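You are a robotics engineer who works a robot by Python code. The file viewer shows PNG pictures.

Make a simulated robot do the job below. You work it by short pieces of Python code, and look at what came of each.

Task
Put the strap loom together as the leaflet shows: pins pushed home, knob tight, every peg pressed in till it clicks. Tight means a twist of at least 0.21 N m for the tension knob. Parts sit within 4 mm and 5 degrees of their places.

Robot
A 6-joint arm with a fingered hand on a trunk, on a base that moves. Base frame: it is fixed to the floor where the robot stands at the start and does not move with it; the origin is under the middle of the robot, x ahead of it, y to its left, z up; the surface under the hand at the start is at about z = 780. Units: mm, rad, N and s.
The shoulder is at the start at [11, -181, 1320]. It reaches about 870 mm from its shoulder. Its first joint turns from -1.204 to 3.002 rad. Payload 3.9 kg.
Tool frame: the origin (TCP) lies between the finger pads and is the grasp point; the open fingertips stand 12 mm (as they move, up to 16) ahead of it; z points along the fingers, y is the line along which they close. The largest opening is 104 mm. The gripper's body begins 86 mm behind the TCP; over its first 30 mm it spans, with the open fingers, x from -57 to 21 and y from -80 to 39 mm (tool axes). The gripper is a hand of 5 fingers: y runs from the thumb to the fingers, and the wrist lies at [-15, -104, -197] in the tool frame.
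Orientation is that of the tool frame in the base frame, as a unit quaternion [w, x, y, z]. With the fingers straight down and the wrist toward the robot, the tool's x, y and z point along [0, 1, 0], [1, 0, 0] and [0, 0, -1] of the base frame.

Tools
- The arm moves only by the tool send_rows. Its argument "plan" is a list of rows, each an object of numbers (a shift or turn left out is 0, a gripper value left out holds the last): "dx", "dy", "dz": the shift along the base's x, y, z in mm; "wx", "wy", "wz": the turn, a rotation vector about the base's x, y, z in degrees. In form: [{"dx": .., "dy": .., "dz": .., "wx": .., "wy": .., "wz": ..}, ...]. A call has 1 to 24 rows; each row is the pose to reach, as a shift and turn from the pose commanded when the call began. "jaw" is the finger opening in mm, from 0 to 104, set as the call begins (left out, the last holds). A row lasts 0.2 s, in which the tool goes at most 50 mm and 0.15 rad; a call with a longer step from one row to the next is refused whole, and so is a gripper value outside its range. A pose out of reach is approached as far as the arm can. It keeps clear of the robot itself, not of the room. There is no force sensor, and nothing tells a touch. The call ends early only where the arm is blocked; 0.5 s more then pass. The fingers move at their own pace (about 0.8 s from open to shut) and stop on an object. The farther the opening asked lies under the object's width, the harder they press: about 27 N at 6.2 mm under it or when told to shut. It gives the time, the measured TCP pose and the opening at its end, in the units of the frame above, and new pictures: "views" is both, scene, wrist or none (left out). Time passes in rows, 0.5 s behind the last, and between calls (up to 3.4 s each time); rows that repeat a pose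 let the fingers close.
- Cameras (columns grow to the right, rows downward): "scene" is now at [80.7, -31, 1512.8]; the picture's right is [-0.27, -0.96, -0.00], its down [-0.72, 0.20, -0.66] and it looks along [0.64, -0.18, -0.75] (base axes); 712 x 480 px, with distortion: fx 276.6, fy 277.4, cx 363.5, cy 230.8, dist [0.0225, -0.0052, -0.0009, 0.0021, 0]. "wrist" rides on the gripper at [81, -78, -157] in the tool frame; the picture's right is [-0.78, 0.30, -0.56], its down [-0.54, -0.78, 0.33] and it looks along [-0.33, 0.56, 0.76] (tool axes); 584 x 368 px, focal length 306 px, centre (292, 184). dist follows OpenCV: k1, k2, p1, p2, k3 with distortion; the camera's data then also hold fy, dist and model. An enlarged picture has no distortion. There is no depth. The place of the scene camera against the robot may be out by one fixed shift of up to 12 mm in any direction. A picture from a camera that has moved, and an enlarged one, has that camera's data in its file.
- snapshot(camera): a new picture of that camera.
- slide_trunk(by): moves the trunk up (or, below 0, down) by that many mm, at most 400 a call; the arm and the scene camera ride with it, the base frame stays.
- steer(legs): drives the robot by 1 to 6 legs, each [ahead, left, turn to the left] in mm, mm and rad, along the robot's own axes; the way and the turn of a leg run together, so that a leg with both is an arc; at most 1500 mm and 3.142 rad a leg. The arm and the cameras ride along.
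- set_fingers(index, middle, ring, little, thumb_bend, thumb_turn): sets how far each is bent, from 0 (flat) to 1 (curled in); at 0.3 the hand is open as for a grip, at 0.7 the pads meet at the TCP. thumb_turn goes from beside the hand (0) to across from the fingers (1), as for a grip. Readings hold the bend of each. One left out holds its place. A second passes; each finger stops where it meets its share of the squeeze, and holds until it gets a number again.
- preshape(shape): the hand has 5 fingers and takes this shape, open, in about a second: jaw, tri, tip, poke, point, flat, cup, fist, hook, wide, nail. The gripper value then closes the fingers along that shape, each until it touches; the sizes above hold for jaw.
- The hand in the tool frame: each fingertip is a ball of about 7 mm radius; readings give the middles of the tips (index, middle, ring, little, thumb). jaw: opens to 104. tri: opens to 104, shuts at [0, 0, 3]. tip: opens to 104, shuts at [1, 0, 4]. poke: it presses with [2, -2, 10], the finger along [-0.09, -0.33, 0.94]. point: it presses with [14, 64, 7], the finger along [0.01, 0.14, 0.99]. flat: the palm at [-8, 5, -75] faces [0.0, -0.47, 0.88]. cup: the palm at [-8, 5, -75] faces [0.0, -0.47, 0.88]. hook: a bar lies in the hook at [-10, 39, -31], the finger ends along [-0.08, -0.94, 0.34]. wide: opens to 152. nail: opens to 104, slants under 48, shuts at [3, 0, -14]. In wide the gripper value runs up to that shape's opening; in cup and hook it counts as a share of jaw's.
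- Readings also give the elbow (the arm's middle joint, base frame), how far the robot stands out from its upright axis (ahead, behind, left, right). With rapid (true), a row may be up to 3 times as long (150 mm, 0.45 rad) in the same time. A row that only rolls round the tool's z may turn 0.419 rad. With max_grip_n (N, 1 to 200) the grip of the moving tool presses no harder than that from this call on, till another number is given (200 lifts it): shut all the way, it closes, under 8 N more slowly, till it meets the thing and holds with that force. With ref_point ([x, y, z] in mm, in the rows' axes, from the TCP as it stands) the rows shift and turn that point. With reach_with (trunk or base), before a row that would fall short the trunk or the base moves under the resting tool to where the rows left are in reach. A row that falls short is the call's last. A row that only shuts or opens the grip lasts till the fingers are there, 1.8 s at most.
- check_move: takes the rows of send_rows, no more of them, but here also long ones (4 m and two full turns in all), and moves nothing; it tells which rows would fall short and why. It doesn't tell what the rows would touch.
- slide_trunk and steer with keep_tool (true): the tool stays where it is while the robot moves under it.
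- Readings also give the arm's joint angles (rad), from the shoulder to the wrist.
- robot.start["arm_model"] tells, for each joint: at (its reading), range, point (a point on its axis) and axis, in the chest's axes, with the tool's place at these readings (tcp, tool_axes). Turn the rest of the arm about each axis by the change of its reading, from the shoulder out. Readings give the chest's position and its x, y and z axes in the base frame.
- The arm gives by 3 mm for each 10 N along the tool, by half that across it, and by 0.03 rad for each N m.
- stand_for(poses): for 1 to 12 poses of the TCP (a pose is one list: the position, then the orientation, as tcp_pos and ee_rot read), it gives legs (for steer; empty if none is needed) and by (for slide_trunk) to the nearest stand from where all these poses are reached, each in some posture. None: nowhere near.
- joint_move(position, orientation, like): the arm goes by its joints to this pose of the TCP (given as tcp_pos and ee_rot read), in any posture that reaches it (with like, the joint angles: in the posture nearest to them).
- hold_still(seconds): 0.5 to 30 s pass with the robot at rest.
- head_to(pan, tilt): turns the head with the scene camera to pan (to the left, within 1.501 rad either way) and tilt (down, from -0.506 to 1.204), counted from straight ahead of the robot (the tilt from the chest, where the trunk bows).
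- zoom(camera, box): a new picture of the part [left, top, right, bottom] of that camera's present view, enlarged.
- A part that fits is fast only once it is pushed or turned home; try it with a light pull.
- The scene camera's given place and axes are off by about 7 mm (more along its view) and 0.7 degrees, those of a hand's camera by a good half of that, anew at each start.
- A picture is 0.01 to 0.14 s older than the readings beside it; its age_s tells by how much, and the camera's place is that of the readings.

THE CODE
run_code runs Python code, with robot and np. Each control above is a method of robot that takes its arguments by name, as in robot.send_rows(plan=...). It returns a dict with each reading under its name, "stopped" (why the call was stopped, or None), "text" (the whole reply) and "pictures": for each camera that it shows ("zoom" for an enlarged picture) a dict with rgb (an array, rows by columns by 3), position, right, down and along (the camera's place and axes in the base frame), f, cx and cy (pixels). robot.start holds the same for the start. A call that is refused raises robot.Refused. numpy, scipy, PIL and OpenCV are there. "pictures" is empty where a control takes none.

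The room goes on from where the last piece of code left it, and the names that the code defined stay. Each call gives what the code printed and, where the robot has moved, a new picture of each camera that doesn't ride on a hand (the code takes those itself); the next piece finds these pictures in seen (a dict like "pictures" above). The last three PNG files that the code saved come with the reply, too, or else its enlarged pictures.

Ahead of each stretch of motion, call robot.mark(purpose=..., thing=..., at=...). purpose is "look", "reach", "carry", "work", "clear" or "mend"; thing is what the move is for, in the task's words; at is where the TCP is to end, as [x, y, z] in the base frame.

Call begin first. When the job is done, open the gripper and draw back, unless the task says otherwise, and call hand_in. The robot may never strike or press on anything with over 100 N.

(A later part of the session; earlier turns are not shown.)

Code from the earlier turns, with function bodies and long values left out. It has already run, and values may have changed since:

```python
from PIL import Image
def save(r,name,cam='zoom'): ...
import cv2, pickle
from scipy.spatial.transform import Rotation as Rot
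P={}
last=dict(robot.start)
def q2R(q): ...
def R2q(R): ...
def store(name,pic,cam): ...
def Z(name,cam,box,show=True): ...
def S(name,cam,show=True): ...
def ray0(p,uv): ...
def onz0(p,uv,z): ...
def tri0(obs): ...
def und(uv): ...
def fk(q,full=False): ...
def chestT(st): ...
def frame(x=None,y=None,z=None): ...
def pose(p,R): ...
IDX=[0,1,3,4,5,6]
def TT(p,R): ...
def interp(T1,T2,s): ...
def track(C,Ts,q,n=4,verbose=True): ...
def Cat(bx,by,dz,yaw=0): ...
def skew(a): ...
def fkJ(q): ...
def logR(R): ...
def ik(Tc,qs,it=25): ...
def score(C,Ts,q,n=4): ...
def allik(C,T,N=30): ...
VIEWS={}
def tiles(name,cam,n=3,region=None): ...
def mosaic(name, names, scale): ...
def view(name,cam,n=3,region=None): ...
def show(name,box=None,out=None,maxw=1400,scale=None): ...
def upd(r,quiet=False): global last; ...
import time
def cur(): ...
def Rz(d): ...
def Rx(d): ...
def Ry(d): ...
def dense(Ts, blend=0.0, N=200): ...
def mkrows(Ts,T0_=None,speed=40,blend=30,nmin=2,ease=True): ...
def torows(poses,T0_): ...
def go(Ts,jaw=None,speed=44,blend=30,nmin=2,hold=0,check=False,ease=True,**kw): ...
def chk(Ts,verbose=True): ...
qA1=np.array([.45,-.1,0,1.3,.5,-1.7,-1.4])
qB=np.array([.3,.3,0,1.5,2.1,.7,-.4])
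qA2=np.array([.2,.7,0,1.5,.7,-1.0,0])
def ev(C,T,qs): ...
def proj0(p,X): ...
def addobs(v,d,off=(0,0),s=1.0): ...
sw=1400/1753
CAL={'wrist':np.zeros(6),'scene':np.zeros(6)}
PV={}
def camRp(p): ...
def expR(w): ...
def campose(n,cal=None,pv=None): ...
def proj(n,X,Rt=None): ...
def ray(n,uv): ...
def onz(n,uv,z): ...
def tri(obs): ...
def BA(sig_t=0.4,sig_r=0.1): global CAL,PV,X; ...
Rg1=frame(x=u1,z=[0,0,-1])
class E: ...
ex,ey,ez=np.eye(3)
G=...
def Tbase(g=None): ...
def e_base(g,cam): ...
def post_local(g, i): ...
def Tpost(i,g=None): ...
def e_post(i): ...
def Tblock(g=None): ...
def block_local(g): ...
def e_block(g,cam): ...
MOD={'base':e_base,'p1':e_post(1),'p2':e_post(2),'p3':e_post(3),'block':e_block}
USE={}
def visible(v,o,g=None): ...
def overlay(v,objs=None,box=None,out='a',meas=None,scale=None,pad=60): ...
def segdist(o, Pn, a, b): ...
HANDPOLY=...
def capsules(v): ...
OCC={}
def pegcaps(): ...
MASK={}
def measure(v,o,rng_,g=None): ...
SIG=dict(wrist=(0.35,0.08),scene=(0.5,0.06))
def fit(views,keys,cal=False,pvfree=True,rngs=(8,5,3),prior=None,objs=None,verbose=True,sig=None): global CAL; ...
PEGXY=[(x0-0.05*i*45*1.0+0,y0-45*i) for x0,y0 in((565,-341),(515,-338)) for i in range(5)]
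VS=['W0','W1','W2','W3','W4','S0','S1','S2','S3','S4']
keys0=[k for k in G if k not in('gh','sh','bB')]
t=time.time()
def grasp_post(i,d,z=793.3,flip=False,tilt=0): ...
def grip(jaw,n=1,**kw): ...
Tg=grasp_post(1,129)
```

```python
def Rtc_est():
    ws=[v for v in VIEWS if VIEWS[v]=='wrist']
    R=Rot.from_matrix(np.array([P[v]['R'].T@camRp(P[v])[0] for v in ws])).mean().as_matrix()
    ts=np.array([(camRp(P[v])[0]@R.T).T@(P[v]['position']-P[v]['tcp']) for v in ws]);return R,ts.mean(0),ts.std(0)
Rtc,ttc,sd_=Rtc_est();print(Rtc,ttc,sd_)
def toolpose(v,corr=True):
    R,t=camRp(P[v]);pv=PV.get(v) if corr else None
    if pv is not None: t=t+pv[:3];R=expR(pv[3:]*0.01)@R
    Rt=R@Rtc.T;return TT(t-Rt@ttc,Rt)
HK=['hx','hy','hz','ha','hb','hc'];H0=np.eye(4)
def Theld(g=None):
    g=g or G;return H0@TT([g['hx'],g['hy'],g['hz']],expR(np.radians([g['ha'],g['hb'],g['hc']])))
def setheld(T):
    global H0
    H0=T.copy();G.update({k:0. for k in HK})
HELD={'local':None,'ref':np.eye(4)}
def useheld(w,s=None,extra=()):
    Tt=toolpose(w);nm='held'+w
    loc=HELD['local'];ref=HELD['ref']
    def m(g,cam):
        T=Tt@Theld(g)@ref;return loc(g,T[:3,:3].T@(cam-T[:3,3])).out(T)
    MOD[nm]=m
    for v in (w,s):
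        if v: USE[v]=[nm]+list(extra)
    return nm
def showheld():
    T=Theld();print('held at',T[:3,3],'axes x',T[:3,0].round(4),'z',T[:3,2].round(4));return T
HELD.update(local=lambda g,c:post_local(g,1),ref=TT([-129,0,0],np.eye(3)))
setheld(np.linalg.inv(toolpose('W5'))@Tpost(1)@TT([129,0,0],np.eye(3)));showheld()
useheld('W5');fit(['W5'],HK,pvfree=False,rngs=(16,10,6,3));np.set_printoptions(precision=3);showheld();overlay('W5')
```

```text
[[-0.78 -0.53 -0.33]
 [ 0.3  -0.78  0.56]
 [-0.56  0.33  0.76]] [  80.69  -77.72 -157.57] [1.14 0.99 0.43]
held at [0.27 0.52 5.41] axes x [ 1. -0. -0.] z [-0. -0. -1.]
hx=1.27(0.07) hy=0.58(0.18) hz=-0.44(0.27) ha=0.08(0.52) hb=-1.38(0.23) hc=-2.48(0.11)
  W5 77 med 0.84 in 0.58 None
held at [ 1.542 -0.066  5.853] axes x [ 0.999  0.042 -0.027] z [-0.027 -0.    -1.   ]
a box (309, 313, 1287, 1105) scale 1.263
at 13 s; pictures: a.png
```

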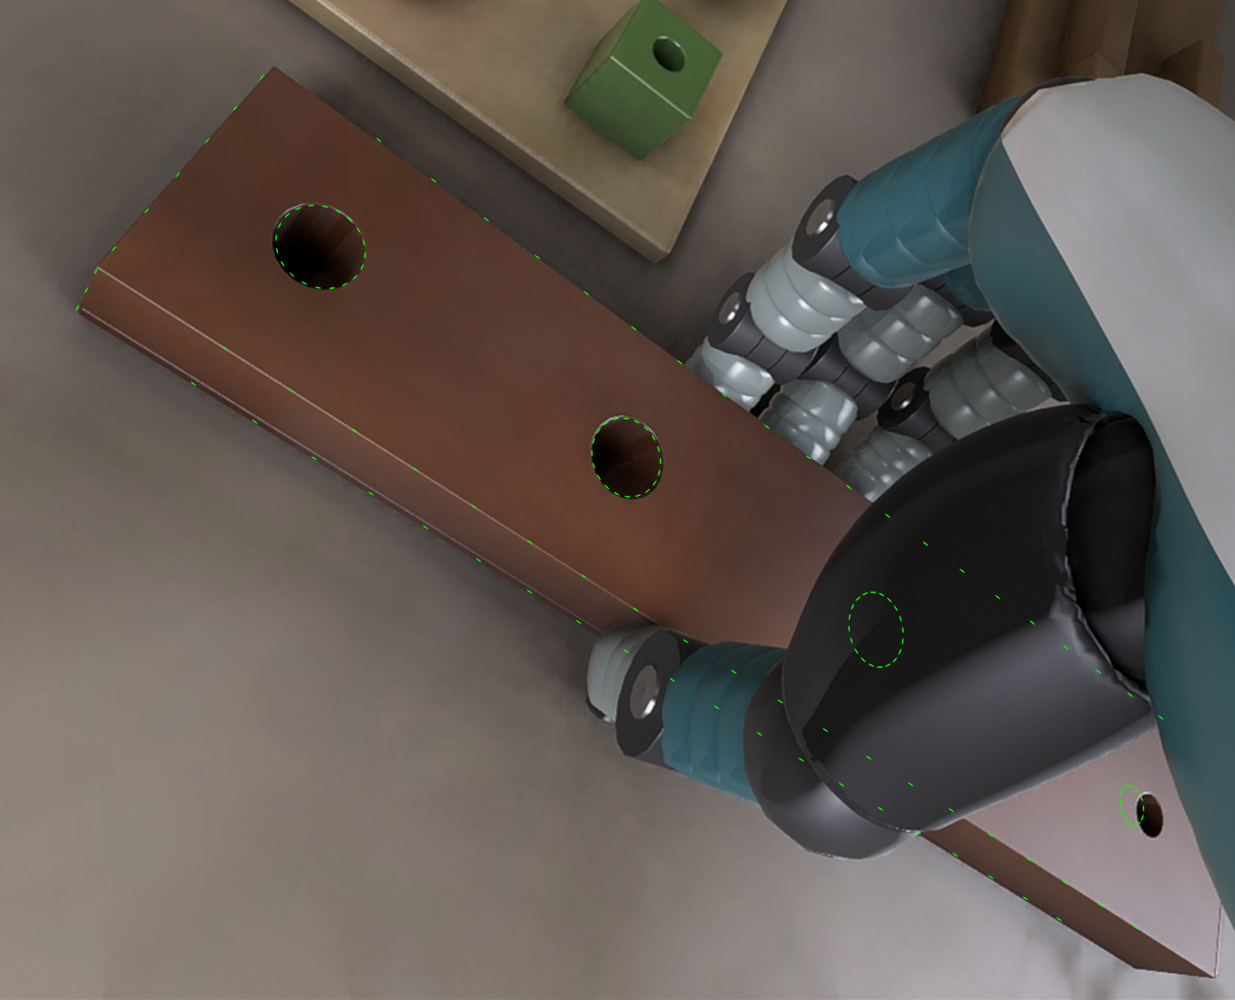

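```python
HANDPOLY=np.array([(880,295),(975,285),(1130,390),(1400,560),(1400,882),(1035,882),(995,780),(975,720),(830,782),(790,800),(730,770),(715,690),(745,620),(800,555),(850,520),(850,370)])/sw
for v in ['W0','W1','W2','W3','W4','W5']:
    T=toolpose(v,False);st=P[v]['state'];F=chestT(st)@fk(st['joint angles'])
    print(v,'reading-cam',P[v]['tcp']-T[:3,3],'fk-cam',F[:3,3]-T[:3,3],'rot',np.degrees(logR(P[v]['R']@T[:3,:3].T)))
setheld(np.linalg.inv(toolpose('W5'))@Tpost(1)@TT([129,0,0],Rz(-2.5)))
useheld('W5');fit(['W5'],HK,pvfree=False,rngs=(16,10,6,3));showheld();overlay('W5')
Z('b','wrist',[335,290,445,368])
```

```text
W0 reading-cam [-1.889  0.142 -0.745] fk-cam [-0.792  4.766  2.826] rot [0.091 0.079 0.021]
W1 reading-cam [-0.228 -1.762  0.346] fk-cam [-0.769  3.059  3.742] rot [-0.041 -0.017  0.003]
W2 reading-cam [-1.148  1.42  -0.344] fk-cam [-1.253  4.014  2.821] rot [-0.001 -0.098 -0.004]
W3 reading-cam [-0.271  0.499  0.5  ] fk-cam [0.462 2.467 2.438] rot [ 0.104 -0.053 -0.011]
W4 reading-cam [-0.366  1.406  0.01 ] fk-cam [-0.951  4.906  1.715] rot [-0.064 -0.026 -0.002]
W5 reading-cam [ 1.049 -0.048  0.233] fk-cam [-0.054  4.046  1.543] rot [-0.045  0.044 -0.008]
hx=1.15(0.05) hy=1.25(0.13) hz=0.93(0.18) ha=0.50(0.36) hb=0.31(0.12) hc=-0.70(0.07)
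  W5 90 med 0.44 in 0.69 None
held at [ 1.474 -0.688  4.482] axes x [0.999 0.054 0.003] z [ 0.002  0.008 -1.   ]
a box (310, 315, 1302, 1105) scale 1.266
at 13 s; pictures: a.png, b.png
```

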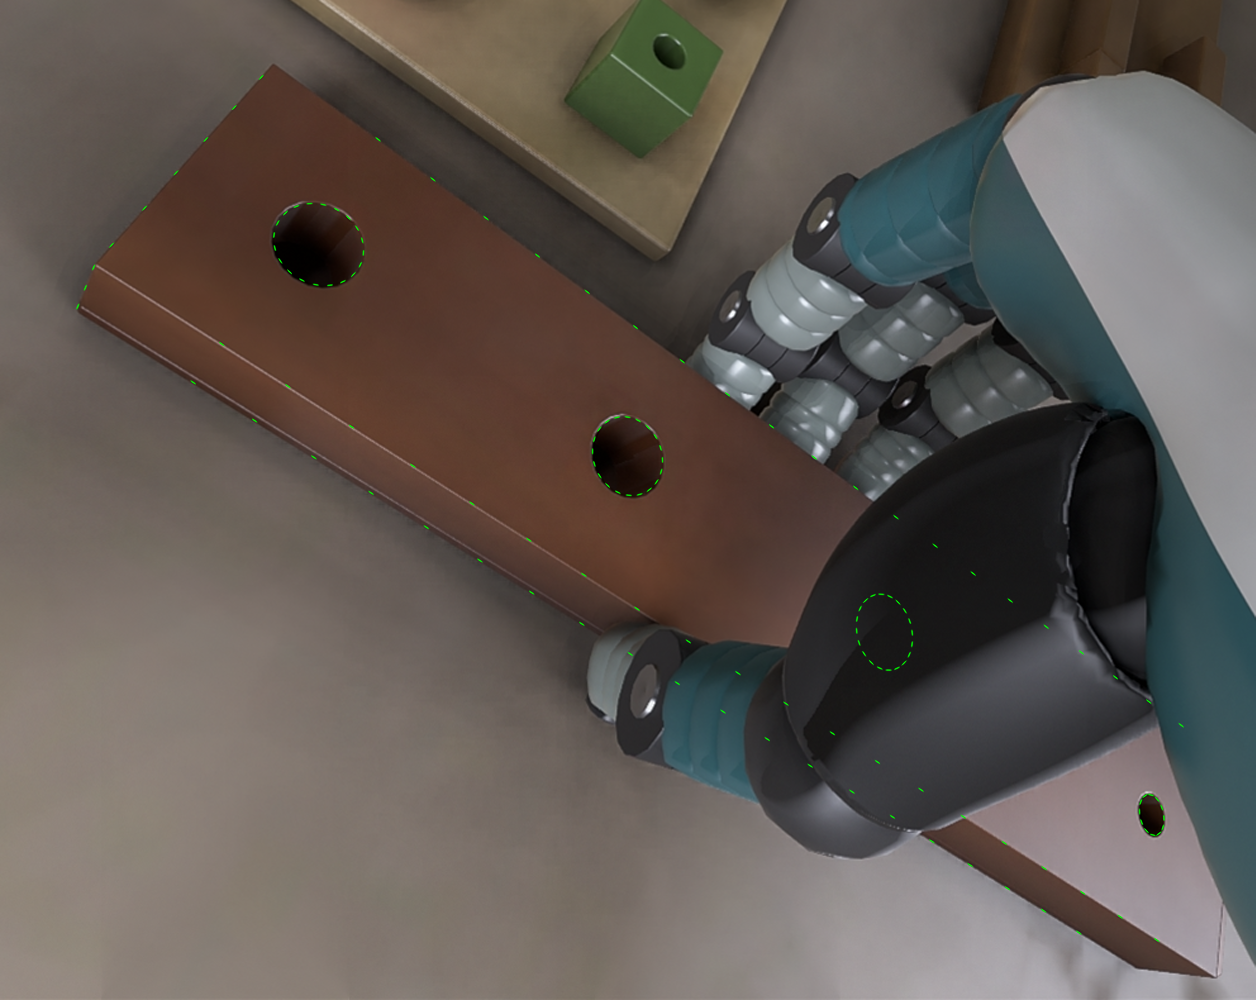

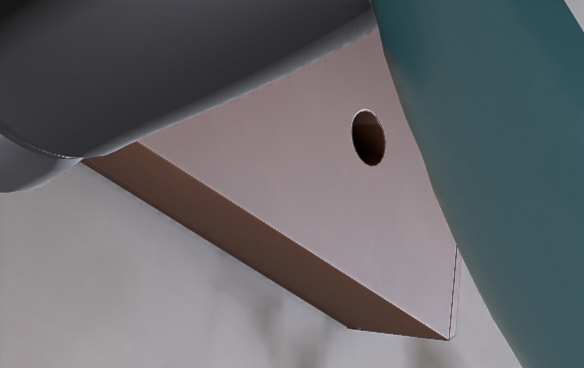

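```python
_cc={}
def cur():
    k=last['time']
    if _cc.get('t')!=k:
        p=robot.snapshot(camera='wrist')['pictures']['wrist'];R,t=camRp(p);Rt=R@Rtc.T
        _cc.update(t=k,T=TT(t-Rt@ttc,Rt))
    return _cc['T'].copy()
def Tslot(i,h):
    # frame of upright i (x up, z toward the robot) with its pin end h above the beam top
    return Tbase()@TT([G['mx'],G[f'm{i}'],h],frame(x=[0,0,1],z=[-1,0,0]))
def tool_for(Tobj): return Tobj@np.linalg.inv(Theld()@HELD['ref'])
Ti=tool_for(Tslot(1,-47));Ta=tool_for(Tslot(1,25));print(Ti,Ta)
Tg2=grasp_post(2,175);T2i=Tslot(2,-47)@TT([175,0,5],Rx(180));T2a=Tslot(2,25)@TT([175,0,5],Rx(180));print(Tg2[:3,3],T2i[:3,3])
up=lambda T,d:TT(T[:3,3]+[0,0,d],T[:3,:3])
for st in [(140,100,0,0),(140,100,-60,0),(140,40,0,0),(140,40,-60,0),(140,40,-120,0)]:
    C=Cat(*st);print(st)
    for T,qs in [(Ta,qB),(Ti,qB),(Tg2,qA2),(up(Tg2,150),qA2),(T2a,qB),(T2i,qB)]: print('  ',T[:3,3].round(0),ev(C,T,qs))
```

```text
[[   0.001   -0.059    0.998  840.343]
 [   0.054   -0.997   -0.059 -161.097]
 [   0.999    0.054    0.003  925.867]
 [   0.       0.       0.       1.   ]] [[   0.001   -0.059    0.998  840.343]
 [   0.054   -0.997   -0.059 -161.097]
 [   0.999    0.054    0.003  997.867]
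 [   0.       0.       0.       1.   ]]
[ 637.422 -302.448  793.3  ] [ 834.748 -260.232  973.313]
(140, 100, 0, 0)
   [ 840. -161.  998.] [0.51, -0.06, 1.13, 1.55, 0.73, -0.11] e0 sv0.21
   [ 840. -161.  926.] [0.77, -0.09, 0.39, 1.09, 0.89, 0.53] e0 sv0.01
   [ 637. -302.  793.] [0.18, 0.41, 1.34, 0.44, -0.9, -0.05] e0 sv0.41
   [ 637. -302.  943.] [0.18, 0.6, 1.75, 0.53, -1.26, 0.16] e0 sv0.41
   [ 835. -260. 1045.] [0.47, 0.2, 1.33, 2.06, 0.69, -0.38] e0 sv0.26
   [ 835. -260.  973.] [0.51, 0.13, 1.05, 1.69, 0.63, 0.0] e0 sv0.18
(140, 100, -60, 0)
   [ 840. -161.  998.] [0.48, -0.04, 1.36, 1.79, 0.74, -0.41] e0 sv0.25
   [ 840. -161.  926.] [0.52, -0.07, 1.07, 1.49, 0.74, -0.04] e0 sv0.20
   [ 637. -302.  793.] [0.16, 0.48, 1.54, 0.46, -1.05, 0.04] e0 sv0.46
   [ 637. -302.  943.] [0.24, 0.68, 1.85, 0.6, -1.39, 0.23] e0 sv0.34
   [ 835. -260. 1045.] [0.49, 0.25, 1.48, 2.26, 0.77, -0.59] e0 sv0.31
   [ 835. -260.  973.] [0.47, 0.19, 1.3, 2.01, 0.67, -0.33] e0 sv0.24
(140, 40, 0, 0)
   [ 840. -161.  998.] [0.53, -0.18, 1.07, 1.41, 0.79, -0.07] e0 sv0.21
   [ 840. -161.  926.] [0.74, -0.18, 0.45, 1.11, 0.94, 0.44] e4 sv0.03
   [ 637. -302.  793.] [0.15, 0.28, 1.44, 0.27, -0.95, 0.02] e0 sv0.45
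   [ 637. -302.  943.] [0.2, 0.42, 1.84, 0.35, -1.37, 0.16] e0 sv0.42
   [ 835. -260. 1045.] [0.46, 0.06, 1.37, 1.94, 0.73, -0.4] e0 sv0.26
   [ 835. -260.  973.] [0.5, 0.02, 1.09, 1.61, 0.69, -0.03] e0 sv0.19
(140, 40, -60, 0)
   [ 840. -161.  998.] [0.49, -0.18, 1.32, 1.63, 0.77, -0.37] e0 sv0.24
   [ 840. -161.  926.] [0.55, -0.19, 1.01, 1.36, 0.8, 0.0] e0 sv0.20
   [ 637. -302.  793.] [0.15, 0.33, 1.63, 0.29, -1.12, 0.08] e0 sv0.48
   [ 637. -302.  943.] [0.27, 0.47, 1.94, 0.41, -1.53, 0.21] e0 sv0.36
   [ 835. -260. 1045.] [0.48, 0.09, 1.52, 2.13, 0.8, -0.62] e0 sv0.31
   [ 835. -260.  973.] [0.46, 0.06, 1.33, 1.89, 0.71, -0.35] e0 sv0.25
(140, 40, -120, 0)
   [ 840. -161.  998.] [0.51, -0.17, 1.49, 1.81, 0.8, -0.62] e0 sv0.27
   [ 840. -161.  926.] [0.5, -0.18, 1.28, 1.59, 0.77, -0.31] e0 sv0.24
   [ 637. -302.  793.] [0.17, 0.39, 1.78, 0.33, -1.29, 0.13] e0 sv0.45
   [ 637. -302.  943.] [0.38, 0.52, 2.0, 0.47, -1.69, 0.25] e0 sv0.31
   [ 835. -260. 1045.] [0.53, 0.12, 1.62, 2.27, 0.88, -0.79] e0 sv0.35
   [ 835. -260.  973.] [0.47, 0.09, 1.49, 2.1, 0.78, -0.58] e0 sv0.30
at 13 s; pictures: none, as the robot has not moved
```

```python
for st in [(138,263,-100,0),(138,263,-150,0),(140,180,-100,0)]:
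    C=Cat(*st);print(st)
    for T,qs in [(Ta,qB),(Ti,qB),(Tg2,qA2),(up(Tg2,150),qA2),(T2a,qB),(T2i,qB)]: print('  ',T[:3,3].round(0),ev(C,T,qs))
def jpath(C,q1,q2,pts,n=8):
    for s in np.linspace(0,1,n+1):
        q=np.array(q1)*(1-s)+np.array(q2)*s;T=C@fk(q);ps=fkJ(q)[3]@C[:3,:3].T+C[:3,3]
        print('%.2f'%s,'tcp',T[:3,3].round(0),[(T[:3,:3]@p+T[:3,3]).round(0).tolist() for p in np.array(pts,float)],'elbow',ps[2].round(0),'wrist',ps[4].round(0))
C=Cat(140,180,-100)
Tl=TT([615,90,900],Ry(-15)@Rz(-10)@Rg1)
q1=ik(np.linalg.inv(C)@Tl,qA1,60);print(q1);q2=ik(np.linalg.inv(C)@up(Ta,15),qB,60)[0]
jpath(C,q1[0],q2,[(-129,0,5),(93,0,5)])
```

```text
(138, 263, -100, 0)
   [ 840. -161.  998.] [0.53, 0.36, 1.33, 2.24, 0.66, -0.5] e0 sv0.27
   [ 840. -161.  926.] [0.54, 0.28, 1.12, 1.91, 0.58, -0.17] e0 sv0.19
   [ 637. -302.  793.] [0.37, 0.77, 1.13, 0.89, -0.99, -0.3] e0 sv0.30
   [ 637. -302.  943.] [0.4, 0.98, 1.43, 0.99, -1.25, -0.07] e0 sv0.26
   [ 835. -260. 1045.] [0.61, 0.59, 1.23, 2.59, 0.58, -0.59] e0 sv0.29
   [ 835. -260.  973.] [0.59, 0.51, 1.07, 2.29, 0.48, -0.32] e0 sv0.21
(138, 263, -150, 0)
   [ 840. -161.  998.] [0.56, 0.4, 1.42, 2.4, 0.73, -0.65] e0 sv0.32
   [ 840. -161.  926.] [0.53, 0.34, 1.28, 2.16, 0.63, -0.41] e0 sv0.25
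   [ 637. -302.  793.] [0.35, 0.85, 1.27, 0.92, -1.08, -0.2] e0 sv0.31
   [ 637. -302.  943.] [0.48, 1.02, 1.46, 1.01, -1.35, -0.05] e0 sv0.24
   [ 835. -260. 1045.] [0.65, 0.64, 1.29, 2.73, 0.65, -0.73] e0 sv0.33
   [ 835. -260.  973.] [0.6, 0.57, 1.19, 2.52, 0.55, -0.53] e0 sv0.26
(140, 180, -100, 0)
   [ 840. -161.  998.] [0.5, 0.18, 1.44, 2.12, 0.74, -0.56] e0 sv0.29
   [ 840. -161.  926.] [0.49, 0.12, 1.23, 1.83, 0.67, -0.26] e0 sv0.22
   [ 637. -302.  793.] [0.21, 0.69, 1.46, 0.7, -1.04, -0.02] e0 sv0.41
   [ 637. -302.  943.] [0.28, 0.93, 1.72, 0.87, -1.3, 0.18] e0 sv0.28
   [ 835. -260. 1045.] [0.54, 0.46, 1.43, 2.5, 0.74, -0.64] e0 sv0.34
   [ 835. -260.  973.] [0.51, 0.39, 1.29, 2.27, 0.63, -0.42] e0 sv0.27
(array([ 0.361, -0.134,  0.   ,  1.996,  0.532, -1.901, -1.138]), np.float64(0.00023186610867577588))
0.00 tcp [615.  90. 900.] [[738.0, 64.0, 928.0], [528.0, 109.0, 872.0]] elbow [298.  46. 924.] wrist [ 558.  -15. 1089.]
0.12 tcp [672. 130. 932.] [[787.0, 85.0, 970.0], [592.0, 164.0, 898.0]] elbow [304.  33. 926.] wrist [ 577.  -16. 1073.]
0.25 tcp [717. 153. 980.] [[823.0, 86.0, 1012.0], [646.0, 205.0, 950.0]] elbow [309.  20. 928.] wrist [ 594.  -17. 1058.]
0.38 tcp [ 755.  150. 1032.] [[850.0, 63.0, 1044.0], [693.0, 218.0, 1020.0]] elbow [315.   6. 930.] wrist [ 609.  -19. 1043.]
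0.50 tcp [ 789.  118. 1078.] [[870.0, 20.0, 1058.0], [736.0, 194.0, 1090.0]] elbow [320.  -7. 933.] wrist [ 621.  -21. 1029.]
0.62 tcp [ 818.   61. 1104.] [[883.0, -34.0, 1047.0], [778.0, 134.0, 1145.0]] elbow [325. -20. 937.] wrist [ 631.  -25. 1017.]
0.75 tcp [ 840.  -14. 1103.] [[886.0, -91.0, 1011.0], [814.0, 46.0, 1170.0]] elbow [329. -34. 941.] wrist [ 639.  -30. 1006.]
0.88 tcp [ 849.  -92. 1071.] [[874.0, -139.0, 953.0], [839.0, -57.0, 1157.0]] elbow [333. -47. 945.] wrist [645. -37. 998.]
1.00 tcp [ 840. -161. 1013.] [[845.0, -168.0, 884.0], [845.0, -156.0, 1106.0]] elbow [337. -60. 951.] wrist [650. -46. 992.]
at 13 s; pictures: none, as the robot has not moved
```

```python
C=chestT(last)
Tl=TT([625,90,905],Ry(-8)@Rz(-12)@Rg1)
q1=ik(np.linalg.inv(C)@Tl,qA1,60);print(q1);Thi=up(Ta,135);q2=ik(np.linalg.inv(C)@Thi,qB,60)[0];print(q2)
jpath(C,q1[0],q2,[(-129,0,5),(93,0,5)])
go([up(cur(),60),Tl],check=True)
```

```text
(array([ 0.335,  0.17 ,  0.   ,  1.707,  0.801, -1.675, -1.168]), np.float64(0.025889133457392674))
[ 0.553  0.396  0.     1.396  2.363  0.712 -0.607]
0.00 tcp [625.  90. 905.] [[750.0, 60.0, 918.0], [536.0, 112.0, 887.0]] elbow [ 286.   31. 1022.] wrist [ 588.  -15. 1099.]
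0.12 tcp [684. 123. 943.] [[799.0, 70.0, 964.0], [603.0, 163.0, 920.0]] elbow [ 293.   22. 1027.] wrist [ 599.  -19. 1094.]
0.25 tcp [735. 137. 998.] [[837.0, 60.0, 1013.0], [665.0, 196.0, 980.0]] elbow [ 301.   13. 1033.] wrist [ 610.  -23. 1090.]
0.38 tcp [ 778.  127. 1058.] [[864.0, 31.0, 1055.0], [721.0, 201.0, 1056.0]] elbow [ 308.    4. 1039.] wrist [ 619.  -27. 1089.]
0.50 tcp [ 812.   92. 1114.] [[881.0, -12.0, 1081.0], [770.0, 173.0, 1134.0]] elbow [ 314.   -5. 1046.] wrist [ 627.  -30. 1089.]
0.62 tcp [ 837.   37. 1154.] [[887.0, -62.0, 1088.0], [808.0, 112.0, 1200.0]] elbow [ 320.  -14. 1053.] wrist [ 634.  -33. 1091.]
0.75 tcp [ 850.  -32. 1172.] [[883.0, -111.0, 1075.0], [835.0, 28.0, 1241.0]] elbow [ 326.  -23. 1060.] wrist [ 640.  -37. 1096.]
0.88 tcp [ 852. -101. 1164.] [[869.0, -148.0, 1045.0], [848.0, -66.0, 1250.0]] elbow [ 332.  -32. 1068.] wrist [ 645.  -41. 1103.]
1.00 tcp [ 840. -161. 1133.] [[845.0, -168.0, 1004.0], [845.0, -156.0, 1226.0]] elbow [ 337.  -40. 1076.] wrist [ 650.  -46. 1112.]
5 rows; every row is in reach
fingertips at the last pose, as now bent (base frame): [[625.0, 114.0, 902.0], [641.0, 110.0, 904.0], [657.0, 105.0, 910.0], [669.0, 98.0, 924.0], [617.0, 65.0, 902.0]]
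at 13 s; pictures: scene
```

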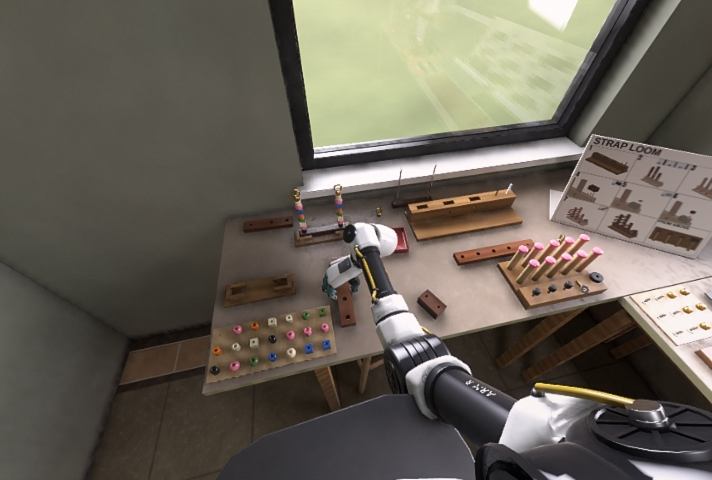

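```python
robot.mark(purpose='carry',thing='three-hole upright',at=Ti[:3,3].round(0).tolist())
Tl=TT([660,40,945],Ry(-15)@Rz(-15)@Rg1)
print(ik(np.linalg.inv(C)@Tl,qA1,60))
go([up(cur(),60),Tl],speed=40)
print(last['fingertips'])
view('W6','wrist',3);useheld('W6');fit(['W6'],HK,pvfree=False,rngs=(16,10,6,3));showheld();overlay('W6',box=(0,0,1753,1105))
```

```text
(array([ 0.382,  0.326,  0.   ,  1.703,  0.939, -1.568, -1.159]), np.float64(0.00016435814451846252))
t 14.7 tcp [660.6, 39.6, 944.4] rot [0.125, 0.139, 0.982, 0.02] open 27.0 q [0.396, 0.309, 0.0, 1.703, 0.923, -1.592, -1.154] stopped None
  off target [ 1.   -1.54  1.07] [0.05 0.47 0.31]
[[5.3, 20.5, 3.8], [-10.4, 21.8, 3.5], [-28.4, 21.5, 0.0], [-42.6, 16.6, -12.0], [-0.3, -27.3, 3.0]]
hx=0.55(0.05) hy=1.85(0.10) hz=0.98(0.17) ha=0.97(0.29) hb=-0.28(0.11) hc=0.85(0.06)
  W6 90 med 0.42 in 0.82 None
held at [ 0.903 -1.306  4.437] axes x [ 1.     0.027 -0.008] z [-0.008  0.015 -1.   ]
a box (0, 0, 1753, 1105) scale 0.799
at 15 s; pictures: scene, a.png
```

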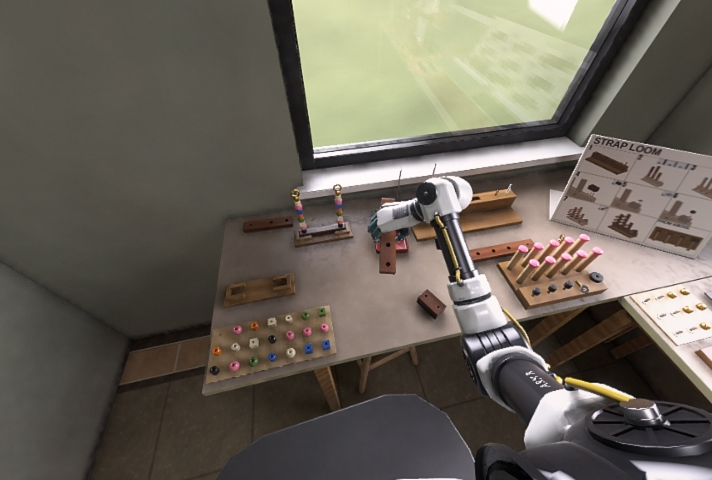

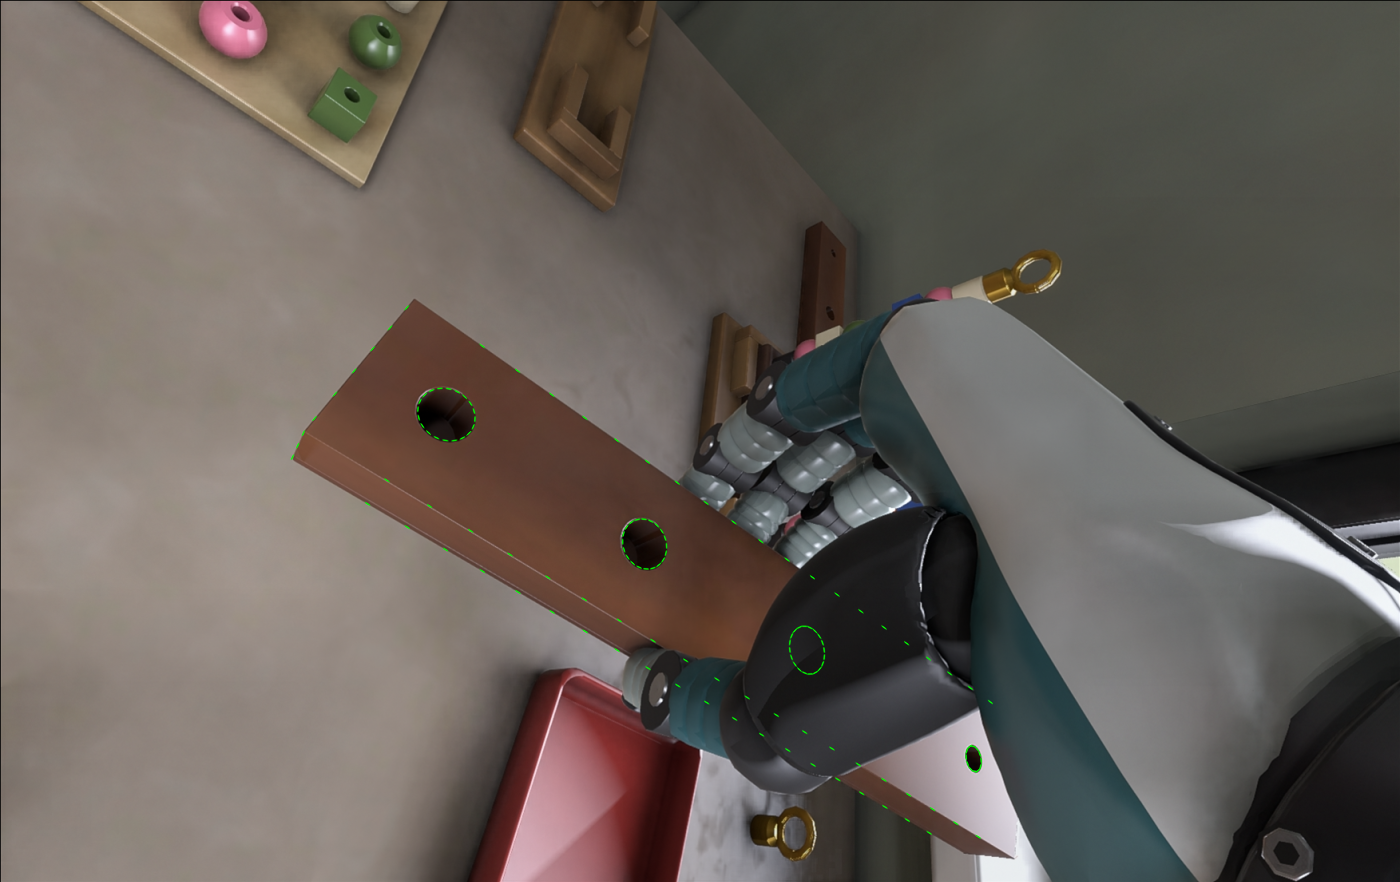

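```python
def jmove(T,qs,quiet=False):
    C=chestT(last);q,e=ik(np.linalg.inv(C)@T,qs,80)
    if e>3: raise Exception('no ik %s %s'%(q,e))
    r=upd(robot.joint_move(position=[float(v) for v in T[:3,3]],orientation=R2q(T[:3,:3]),like=[float(v) for v in q]))
    e=cur();print('  off target',(e[:3,3]-T[:3,3]).round(2),np.degrees(logR(e[:3,:3]@T[:3,:3].T)).round(2),'wanted q',q.round(2));return r
Thi=tool_for(Tslot(1,160))
r=jmove(Thi,qB);print(r['text'])
view('W7','wrist',3);view('S7','scene',6,(330,60,600,300));show('W7');show('S7')
```

```text
Traceback (most recent call last):
  File "code31", line 8, in <module>
    r=jmove(Thi,qB);print(r['text'])
  File "code31", line 5, in jmove
    r=upd(robot.joint_move(position=[float(v) for v in T[:3,3]],orientation=R2q(T[:3,:3]),like=[float(v) for v in q]))
          ~~~~~~~~~~~~~~~~^^^^^^^^^^^^^^^^^^^^^^^^^^^^^^^^^^^^^^^^^^^^^^^^^^^^^^^^^^^^^^^^^^^^^^^^^^^^^^^^^^^^^^^^^^^
Refused: it found no way there; nothing moved
at 15 s; pictures: scene
```

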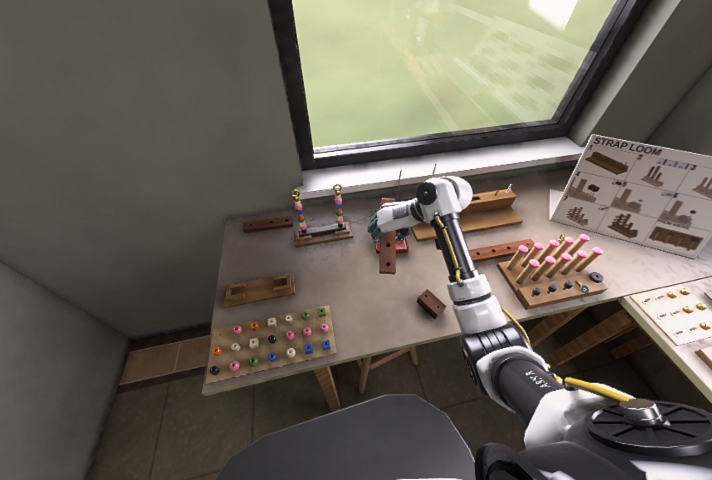

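```python
C=chestT(last);qn=np.array(last['joint angles']);q2=ik(np.linalg.inv(C)@Thi,qB,60)[0];print(qn,q2,last['trunk travel left (down, up)'])
jpath(C,qn,q2,[(-129,0,5),(93,0,5)])
def jrows(q1,q2,n,C=None,Tend=None):
    C=chestT(last) if C is None else C;Tc=cur();out=[]
    Ea=np.linalg.inv(C@fk(q1))@Tc;Eb=np.linalg.inv(C@fk(q2))@Tend if Tend is not None else Ea
    for s in np.linspace(0,1,n+1)[1:]:
        q=q1*(1-s)+q2*s;out.append(C@fk(q)@interp(Ea,Eb,s))
    return out
Ts=jrows(qn,q2,24,Tend=Thi);chk(Ts)
print([round(float(np.linalg.det(fkJ(qn*(1-s)+q2*s)[2])),2) for s in np.linspace(0,1,13)])
a=Ts[0][:3,3];b=Ts[-1][:3,3];u=(b-a)/np.linalg.norm(b-a);print(max(np.linalg.norm(np.cross(T[:3,3]-a,u)) for T in Ts))
```

```text
[ 0.396  0.309  0.     1.703  0.923 -1.592 -1.154] [ 0.554  0.398  0.     1.412  2.402  0.743 -0.628] [-422.0, 35.0]
0.00 tcp [662.  44. 948.] [[784.0, 8.0, 974.0], [577.0, 70.0, 920.0]] elbow [ 301.  -15. 1040.] wrist [ 599.  -60. 1135.]
0.12 tcp [714.  80. 988.] [[824.0, 21.0, 1019.0], [637.0, 124.0, 958.0]] elbow [ 306.  -18. 1044.] wrist [ 608.  -60. 1127.]
0.25 tcp [ 757.   97. 1043.] [[854.0, 14.0, 1064.0], [692.0, 160.0, 1021.0]] elbow [ 311.  -22. 1048.] wrist [ 617.  -59. 1120.]
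0.38 tcp [ 793.   89. 1100.] [[875.0, -11.0, 1100.0], [740.0, 166.0, 1097.0]] elbow [ 316.  -25. 1052.] wrist [ 625.  -57. 1115.]
0.50 tcp [ 821.   58. 1151.] [[886.0, -49.0, 1118.0], [781.0, 139.0, 1171.0]] elbow [ 321.  -29. 1057.] wrist [ 632.  -55. 1112.]
0.62 tcp [ 841.    7. 1183.] [[889.0, -92.0, 1116.0], [813.0, 83.0, 1230.0]] elbow [ 326.  -32. 1061.] wrist [ 638.  -52. 1110.]
0.75 tcp [ 851.  -53. 1191.] [[883.0, -131.0, 1093.0], [836.0, 5.0, 1262.0]] elbow [ 330.  -36. 1066.] wrist [ 643.  -49. 1111.]
0.88 tcp [ 851. -113. 1174.] [[868.0, -157.0, 1053.0], [848.0, -81.0, 1261.0]] elbow [ 334.  -39. 1071.] wrist [ 647.  -47. 1113.]
1.00 tcp [ 840. -162. 1133.] [[844.0, -165.0, 1004.0], [846.0, -160.0, 1226.0]] elbow [ 338.  -42. 1075.] wrist [ 650.  -45. 1117.]
would fall short: row 17, 18, 19, 20, 21, 22, 23, 24 (row 17: the arm can't take that pose from this posture; short by 8.0 mm and 0.052 rad; another posture of the arm reaches the last pose; with reach_with the robot looks for a place from which the rows are in reach)
[-3.72, -3.82, -3.74, -3.48, -3.03, -2.41, -1.65, -0.79, 0.11, 1.02, 1.89, 2.68, 3.37]
163.7260721067953
at 15 s; pictures: scene
```

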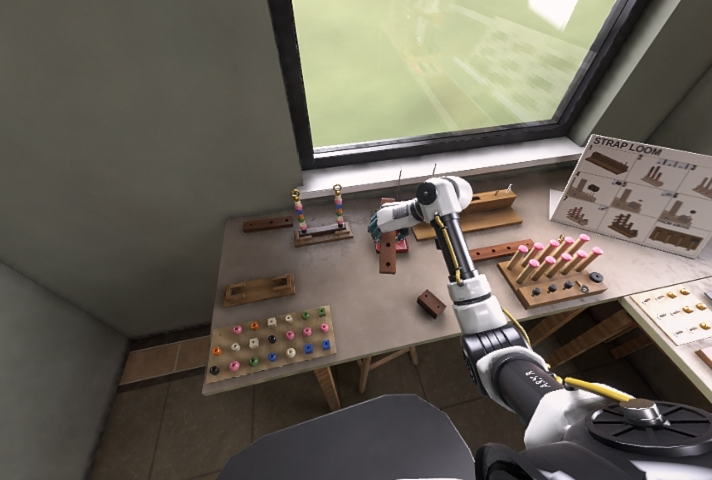

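```python
s=0.82;qm=qn*(1-s)+q2*s;Tm=C@fk(qm);print(qm,Tm[:3,3])
try:
    r=jmove(Tm,qm);print(r['text'])
except robot.Refused as e: print('refused',e)
```

```text
[ 0.526  0.382  0.     1.464  2.135  0.323 -0.723] [ 852.611  -87.917 1184.497]
refused it found no way there; nothing moved
at 15 s; pictures: scene
```

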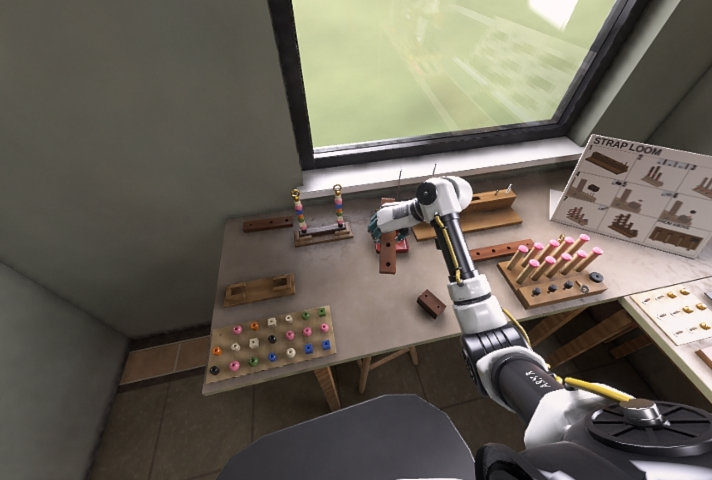

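```python
def armpts(C,q):
    _,_,_,ps,ax=fkJ(q);ps=ps@C[:3,:3].T+C[:3,3];ax=ax@C[:3,:3].T
    return ps[2],ps[4]+ax[4]*((ps[3]-ps[4])@ax[4]),ps[4]
qAh=np.array([.5,.2,0,1.3,-1.1,-.6,2.7])
def ev(C,T,qs):
    q,e=ik(np.linalg.inv(C)@T,qs,60);J=fkJ(q)[2];el,fe,wr=armpts(C,q)
    return '%s e%.0f sv%.2f elbow %s fore %s wrist %s'%(q[IDX].round(2).tolist(),e,np.linalg.svd(J,compute_uv=False)[-1],el.round(0),fe.round(0),wr.round(0))
Ti=tool_for(Tslot(1,-47));Ta=tool_for(Tslot(1,25))
for st in [(138,263,-120,0),(138,263,-200,0),(138,263,-280,0),(140,150,-200,0)]:
    Cc=Cat(*st);print(st)
    for T,qs in [(Ta,qAh),(Ti,qAh),(Ti,qB),(Tg2,qA2),(up(Tg2,150),qA2),(T2a,qAh),(T2i,qAh)]: print('  ',T[:3,3].round(0),ev(Cc,T,qs))
```

```text
(138, 263, -120, 0)
   [ 840. -162.  998.] [0.57, 0.25, 0.99, -1.36, -0.57, 3.0] e24 sv0.21 elbow [351.   2. 948.] fore [650. -45. 921.] wrist [650. -45. 982.]
   [ 840. -162.  926.] [0.56, 0.27, 0.79, -1.66, -0.55, 3.0] e101 sv0.20 elbow [346.  -3. 946.] fore [631. -65. 857.] wrist [646. -48. 915.]
   [ 840. -162.  926.] [0.53, 0.31, 1.2, 2.08, 0.62, -0.32] e0 sv0.23 elbow [338. -16. 945.] fore [638. -58. 969.] wrist [650. -45. 910.]
   [ 637. -302.  793.] [0.36, 0.8, 1.19, 0.9, -1.03, -0.26] e0 sv0.31 elbow [ 260. -152.  996.] fore [ 548. -253. 1000.] wrist [ 532. -312.  991.]
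   [ 637. -302.  943.] [0.43, 1.0, 1.44, 1.0, -1.28, -0.06] e0 sv0.25 elbow [ 253. -193. 1052.] fore [ 538. -251. 1143.] wrist [ 532. -312. 1141.]
   [ 835. -260. 1045.] [0.64, 0.43, 0.94, -1.1, -0.45, 3.0] e1 sv0.16 elbow [356. -54. 979.] fore [ 648. -139.  969.] wrist [ 643. -146. 1030.]
   [ 835. -260.  973.] [0.61, 0.45, 0.76, -1.49, -0.39, 3.0] e94 sv0.14 elbow [348. -58. 974.] fore [ 626. -162.  905.] wrist [ 639. -148.  964.]
(138, 263, -200, 0)
   [ 840. -162.  998.] [0.64, 0.24, 1.17, -1.06, -0.66, 2.72] e0 sv0.24 elbow [367.   7. 880.] fore [666. -27. 925.] wrist [650. -45. 982.]
   [ 840. -162.  926.] [0.58, 0.25, 1.01, -1.33, -0.58, 3.0] e15 sv0.21 elbow [352.   3. 869.] fore [652. -43. 849.] wrist [650. -45. 910.]
   [ 840. -162.  926.] [0.55, 0.38, 1.39, 2.38, 0.73, -0.61] e0 sv0.31 elbow [338. -39. 875.] fore [628. -70. 962.] wrist [650. -45. 910.]
   [ 637. -302.  793.] [0.36, 0.92, 1.36, 0.95, -1.16, -0.12] e0 sv0.29 elbow [ 250. -178.  945.] fore [ 542. -251.  995.] wrist [ 532. -312.  991.]
   [ 637. -302.  943.] [0.61, 1.02, 1.46, 1.0, -1.48, -0.05] e0 sv0.23 elbow [ 275. -197.  998.] fore [ 538. -251. 1142.] wrist [ 532. -312. 1141.]
   [ 835. -260. 1045.] [0.73, 0.43, 1.11, -0.74, -0.58, 2.57] e0 sv0.22 elbow [374. -53. 916.] fore [ 664. -120.  978.] wrist [ 643. -146. 1030.]
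   [ 835. -260.  973.] [0.65, 0.43, 0.96, -1.05, -0.46, 2.95] e0 sv0.16 elbow [358. -54. 900.] fore [ 651. -137.  898.] wrist [ 643. -146.  958.]
(138, 263, -280, 0)
   [ 840. -162.  998.] [0.75, 0.23, 1.28, -0.85, -0.77, 2.43] e0 sv0.29 elbow [393.  10. 825.] fore [676. -15. 935.] wrist [650. -45. 982.]
   [ 840. -162.  926.] [0.65, 0.24, 1.18, -1.03, -0.67, 2.69] e0 sv0.25 elbow [369.   7. 802.] fore [668. -26. 854.] wrist [650. -45. 910.]
   [ 840. -162.  926.] [0.62, 0.44, 1.5, 2.57, 0.84, -0.81] e0 sv0.38 elbow [351. -56. 816.] fore [622. -77. 954.] wrist [650. -45. 910.]
   [ 637. -302.  793.] [0.45, 1.01, 1.45, 1.01, -1.31, -0.06] e0 sv0.25 elbow [ 255. -195.  896.] fore [ 538. -251.  993.] wrist [ 532. -312.  991.]
   [ 637. -302.  943.] [0.89, 0.95, 1.39, 0.9, -1.71, -0.11] e0 sv0.24 elbow [ 320. -184.  945.] fore [ 541. -251. 1144.] wrist [ 532. -312. 1140.]
   [ 835. -260. 1045.] [0.86, 0.43, 1.19, -0.55, -0.71, 2.31] e0 sv0.29 elbow [399. -53. 868.] fore [ 673. -111.  989.] wrist [ 643. -146. 1030.]
   [ 835. -260.  973.] [0.74, 0.43, 1.12, -0.72, -0.59, 2.54] e0 sv0.23 elbow [376. -53. 839.] fore [ 665. -119.  907.] wrist [ 643. -146.  958.]
(140, 150, -200, 0)
   [ 840. -162.  998.] [0.61, -0.0, 1.25, -1.26, -0.76, 2.69] e0 sv0.28 elbow [368. -27. 867.] fore [667. -26. 926.] wrist [650. -45. 982.]
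   [ 840. -162.  926.] [0.54, 0.02, 1.11, -1.46, -0.71, 3.0] e0 sv0.26 elbow [351. -36. 853.] fore [656. -40. 849.] wrist [650. -45. 910.]
   [ 840. -162.  926.] [0.51, 0.12, 1.52, 2.17, 0.82, -0.68] e0 sv0.32 elbow [342. -68. 850.] fore [626. -73. 959.] wrist [650. -45. 910.]
   [ 637. -302.  793.] [0.22, 0.8, 1.74, 0.73, -1.27, 0.18] e0 sv0.34 elbow [ 233. -266.  904.] fore [ 527. -251.  984.] wrist [ 532. -312.  991.]
   [ 637. -302.  943.] [0.49, 0.94, 1.84, 0.89, -1.58, 0.26] e0 sv0.23 elbow [ 272. -294.  963.] fore [ 523. -252. 1131.] wrist [ 532. -312. 1141.]
   [ 835. -260. 1045.] [0.67, 0.21, 1.31, -0.89, -0.75, 2.51] e0 sv0.28 elbow [378. -96. 885.] fore [ 667. -118.  981.] wrist [ 643. -146. 1030.]
   [ 835. -260.  973.] [0.58, 0.22, 1.19, -1.1, -0.65, 2.79] e0 sv0.24 elbow [ 355. -100.  867.] fore [ 657. -130.  900.] wrist [ 643. -146.  958.]
at 15 s; pictures: none, as the robot has not moved
```

```python
s=0.45;qm=qn*(1-s)+q2*s;Tm=C@fk(qm);Tm[:3,3]+=[-25,-45,-20];print(qm,Tm[:3,3],ev(C,Tm,qm))
go(Tm)
try:
    r=jmove(Thi,qB);print(r['text'])
except robot.Refused as e: print('refused',e)
```

```text
[ 0.467  0.349  0.     1.572  1.588 -0.541 -0.917] [ 785.709   28.212 1112.151] [0.39, 0.51, 1.56, 1.9, -0.52, -1.09] e0 sv0.17 elbow [ 290.  -75. 1063.] fore [ 582.  -90. 1150.] wrist [ 604. -101. 1093.]
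t 18.2 tcp [784.0, 31.1, 1113.4] rot [0.218, 0.438, 0.711, 0.505] open 26.9 q [0.38, 0.485, 0.0, 1.592, 1.827, -0.508, -1.042] stopped None
  off target [-0.73  3.26 -0.88] [ 0.01 -0.04 -0.37]
refused it found no way there; nothing moved
at 18 s; pictures: scene
```

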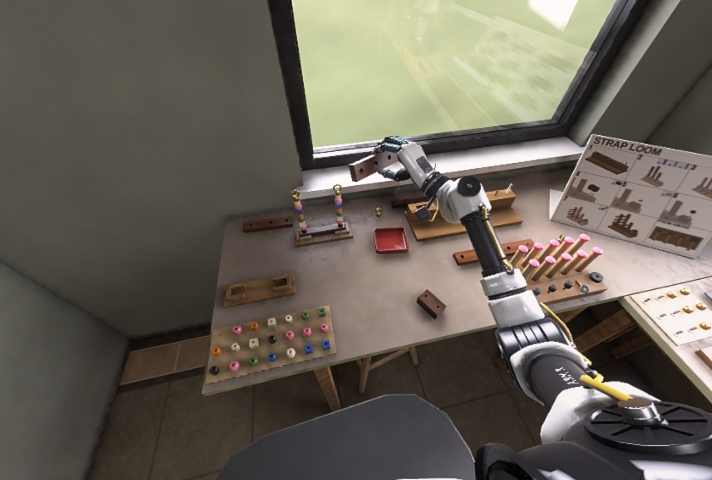

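```python
C=chestT(last);qn=np.array(last['joint angles'])
view('W7','wrist',3);view('S7','scene',6,(300,100,600,300));useheld('W7','S7',extra=['base']);fit(['W7'],HK,pvfree=False,rngs=(10,6,3),objs=['heldW7']);showheld()
q2=ik(np.linalg.inv(C)@Thi,qB,60)[0]
Tlow=tool_for(Tslot(1,60))
def rough(t): return t[:200]
for n in (24,16,12,10,8):
    Ts=jrows(qn,q2,n,Tend=Thi);print(n,rough(chk(Ts+([Tlow] if n<24 else []),False)))
```

```text
hx=0.23(0.05) hy=2.00(0.10) hz=0.83(0.19) ha=0.61(0.31) hb=-0.26(0.12) hc=1.68(0.06)
  W7 88 med 0.46 in 0.84 None
held at [ 0.59  -1.478  4.581] axes x [ 1.     0.013 -0.007] z [-0.008  0.009 -1.   ]
24 every row is in reach
16 every row is in reach
12 every row is in reach
10 every row is in reach
8 every row is in reach
at 18 s; pictures: scene, 320_zoom.png, 321_zoom.png, 322_zoom.png
```

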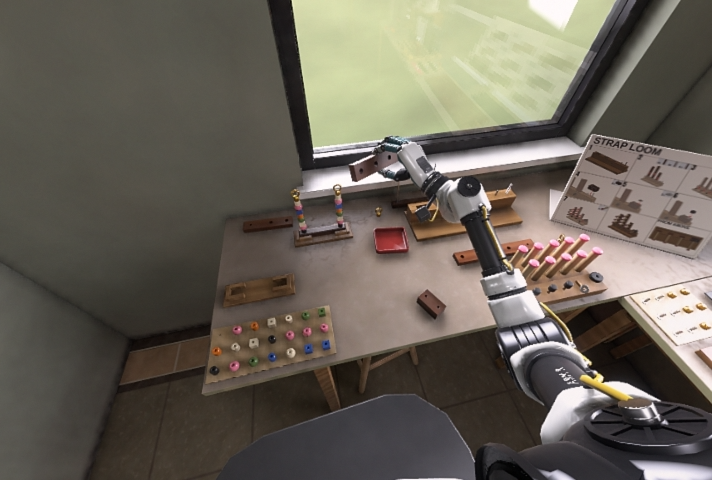

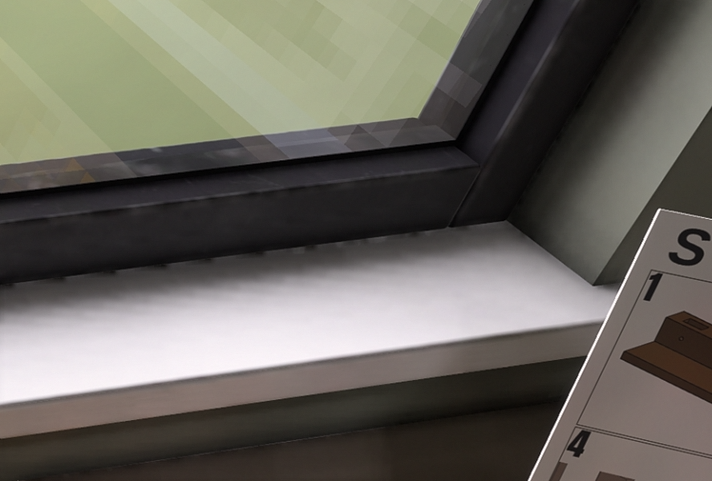

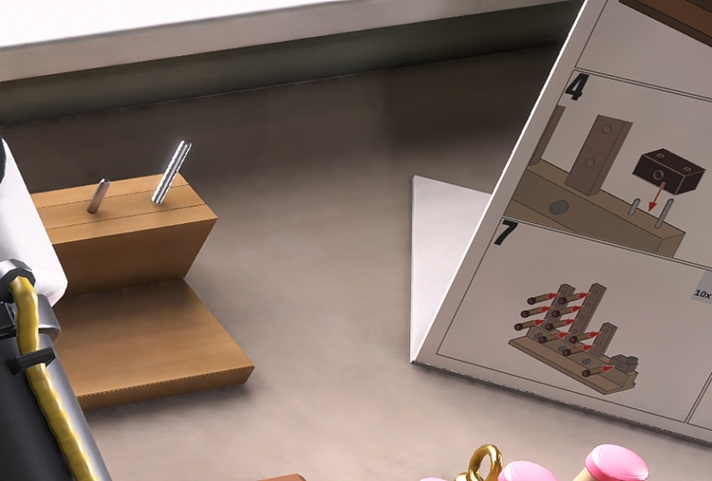

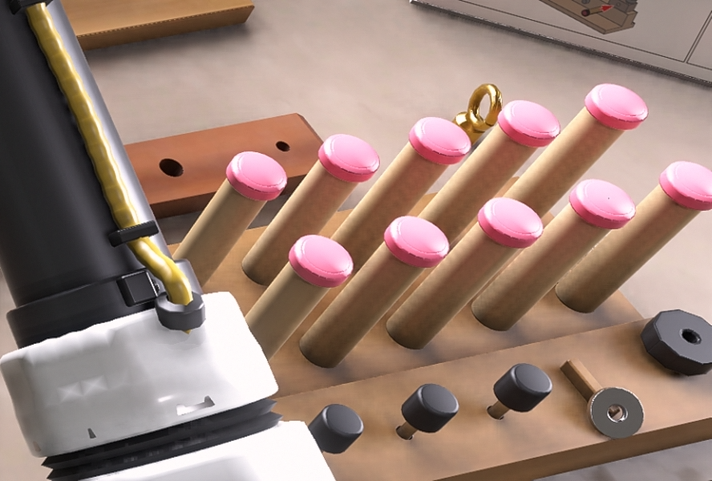

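```python
def steps(Ts,T0_=None):
    a=[cur() if T0_ is None else T0_]+list(Ts)
    return max(np.linalg.norm(y[:3,3]-x[:3,3]) for x,y in zip(a,a[1:])),max(np.linalg.norm(logR(y[:3,:3]@x[:3,:3].T)) for x,y in zip(a,a[1:]))
def sendposes(Ts,**kw):
    r=upd(robot.send_rows(plan=torows(Ts,cur()),**kw));e=cur()
    if r['stopped']: print(r['text'])
    print('  off target',(e[:3,3]-Ts[-1][:3,3]).round(2),np.degrees(logR(e[:3,:3]@Ts[-1][:3,:3].T)).round(2));return r
Thi=tool_for(Tslot(1,160));q2=ik(np.linalg.inv(C)@Thi,qB,60)[0]
for n in range(10,25):
    Ts=jrows(qn,q2,n,Tend=Thi)
    if steps(Ts)[1]<0.13 and steps(Ts)[0]<45:break
print(n,steps(Ts));chk(Ts)
r=sendposes(Ts);print(last['trunk travel left (down, up)'])
```

```text
14 (np.float64(20.49181973872646), np.float64(0.1226388198133399))
every row is in reach
t 21.7 tcp [841.3, -161.4, 1133.4] rot [0.027, 0.71, -0.015, 0.704] open 26.9 q [0.555, 0.394, 0.0, 1.424, 2.416, 0.749, -0.642] stopped None
  off target [ 0.42 -1.1   0.36] [-0.17  0.13  0.12]
[-422.0, 35.0]
at 22 s; pictures: scene
```

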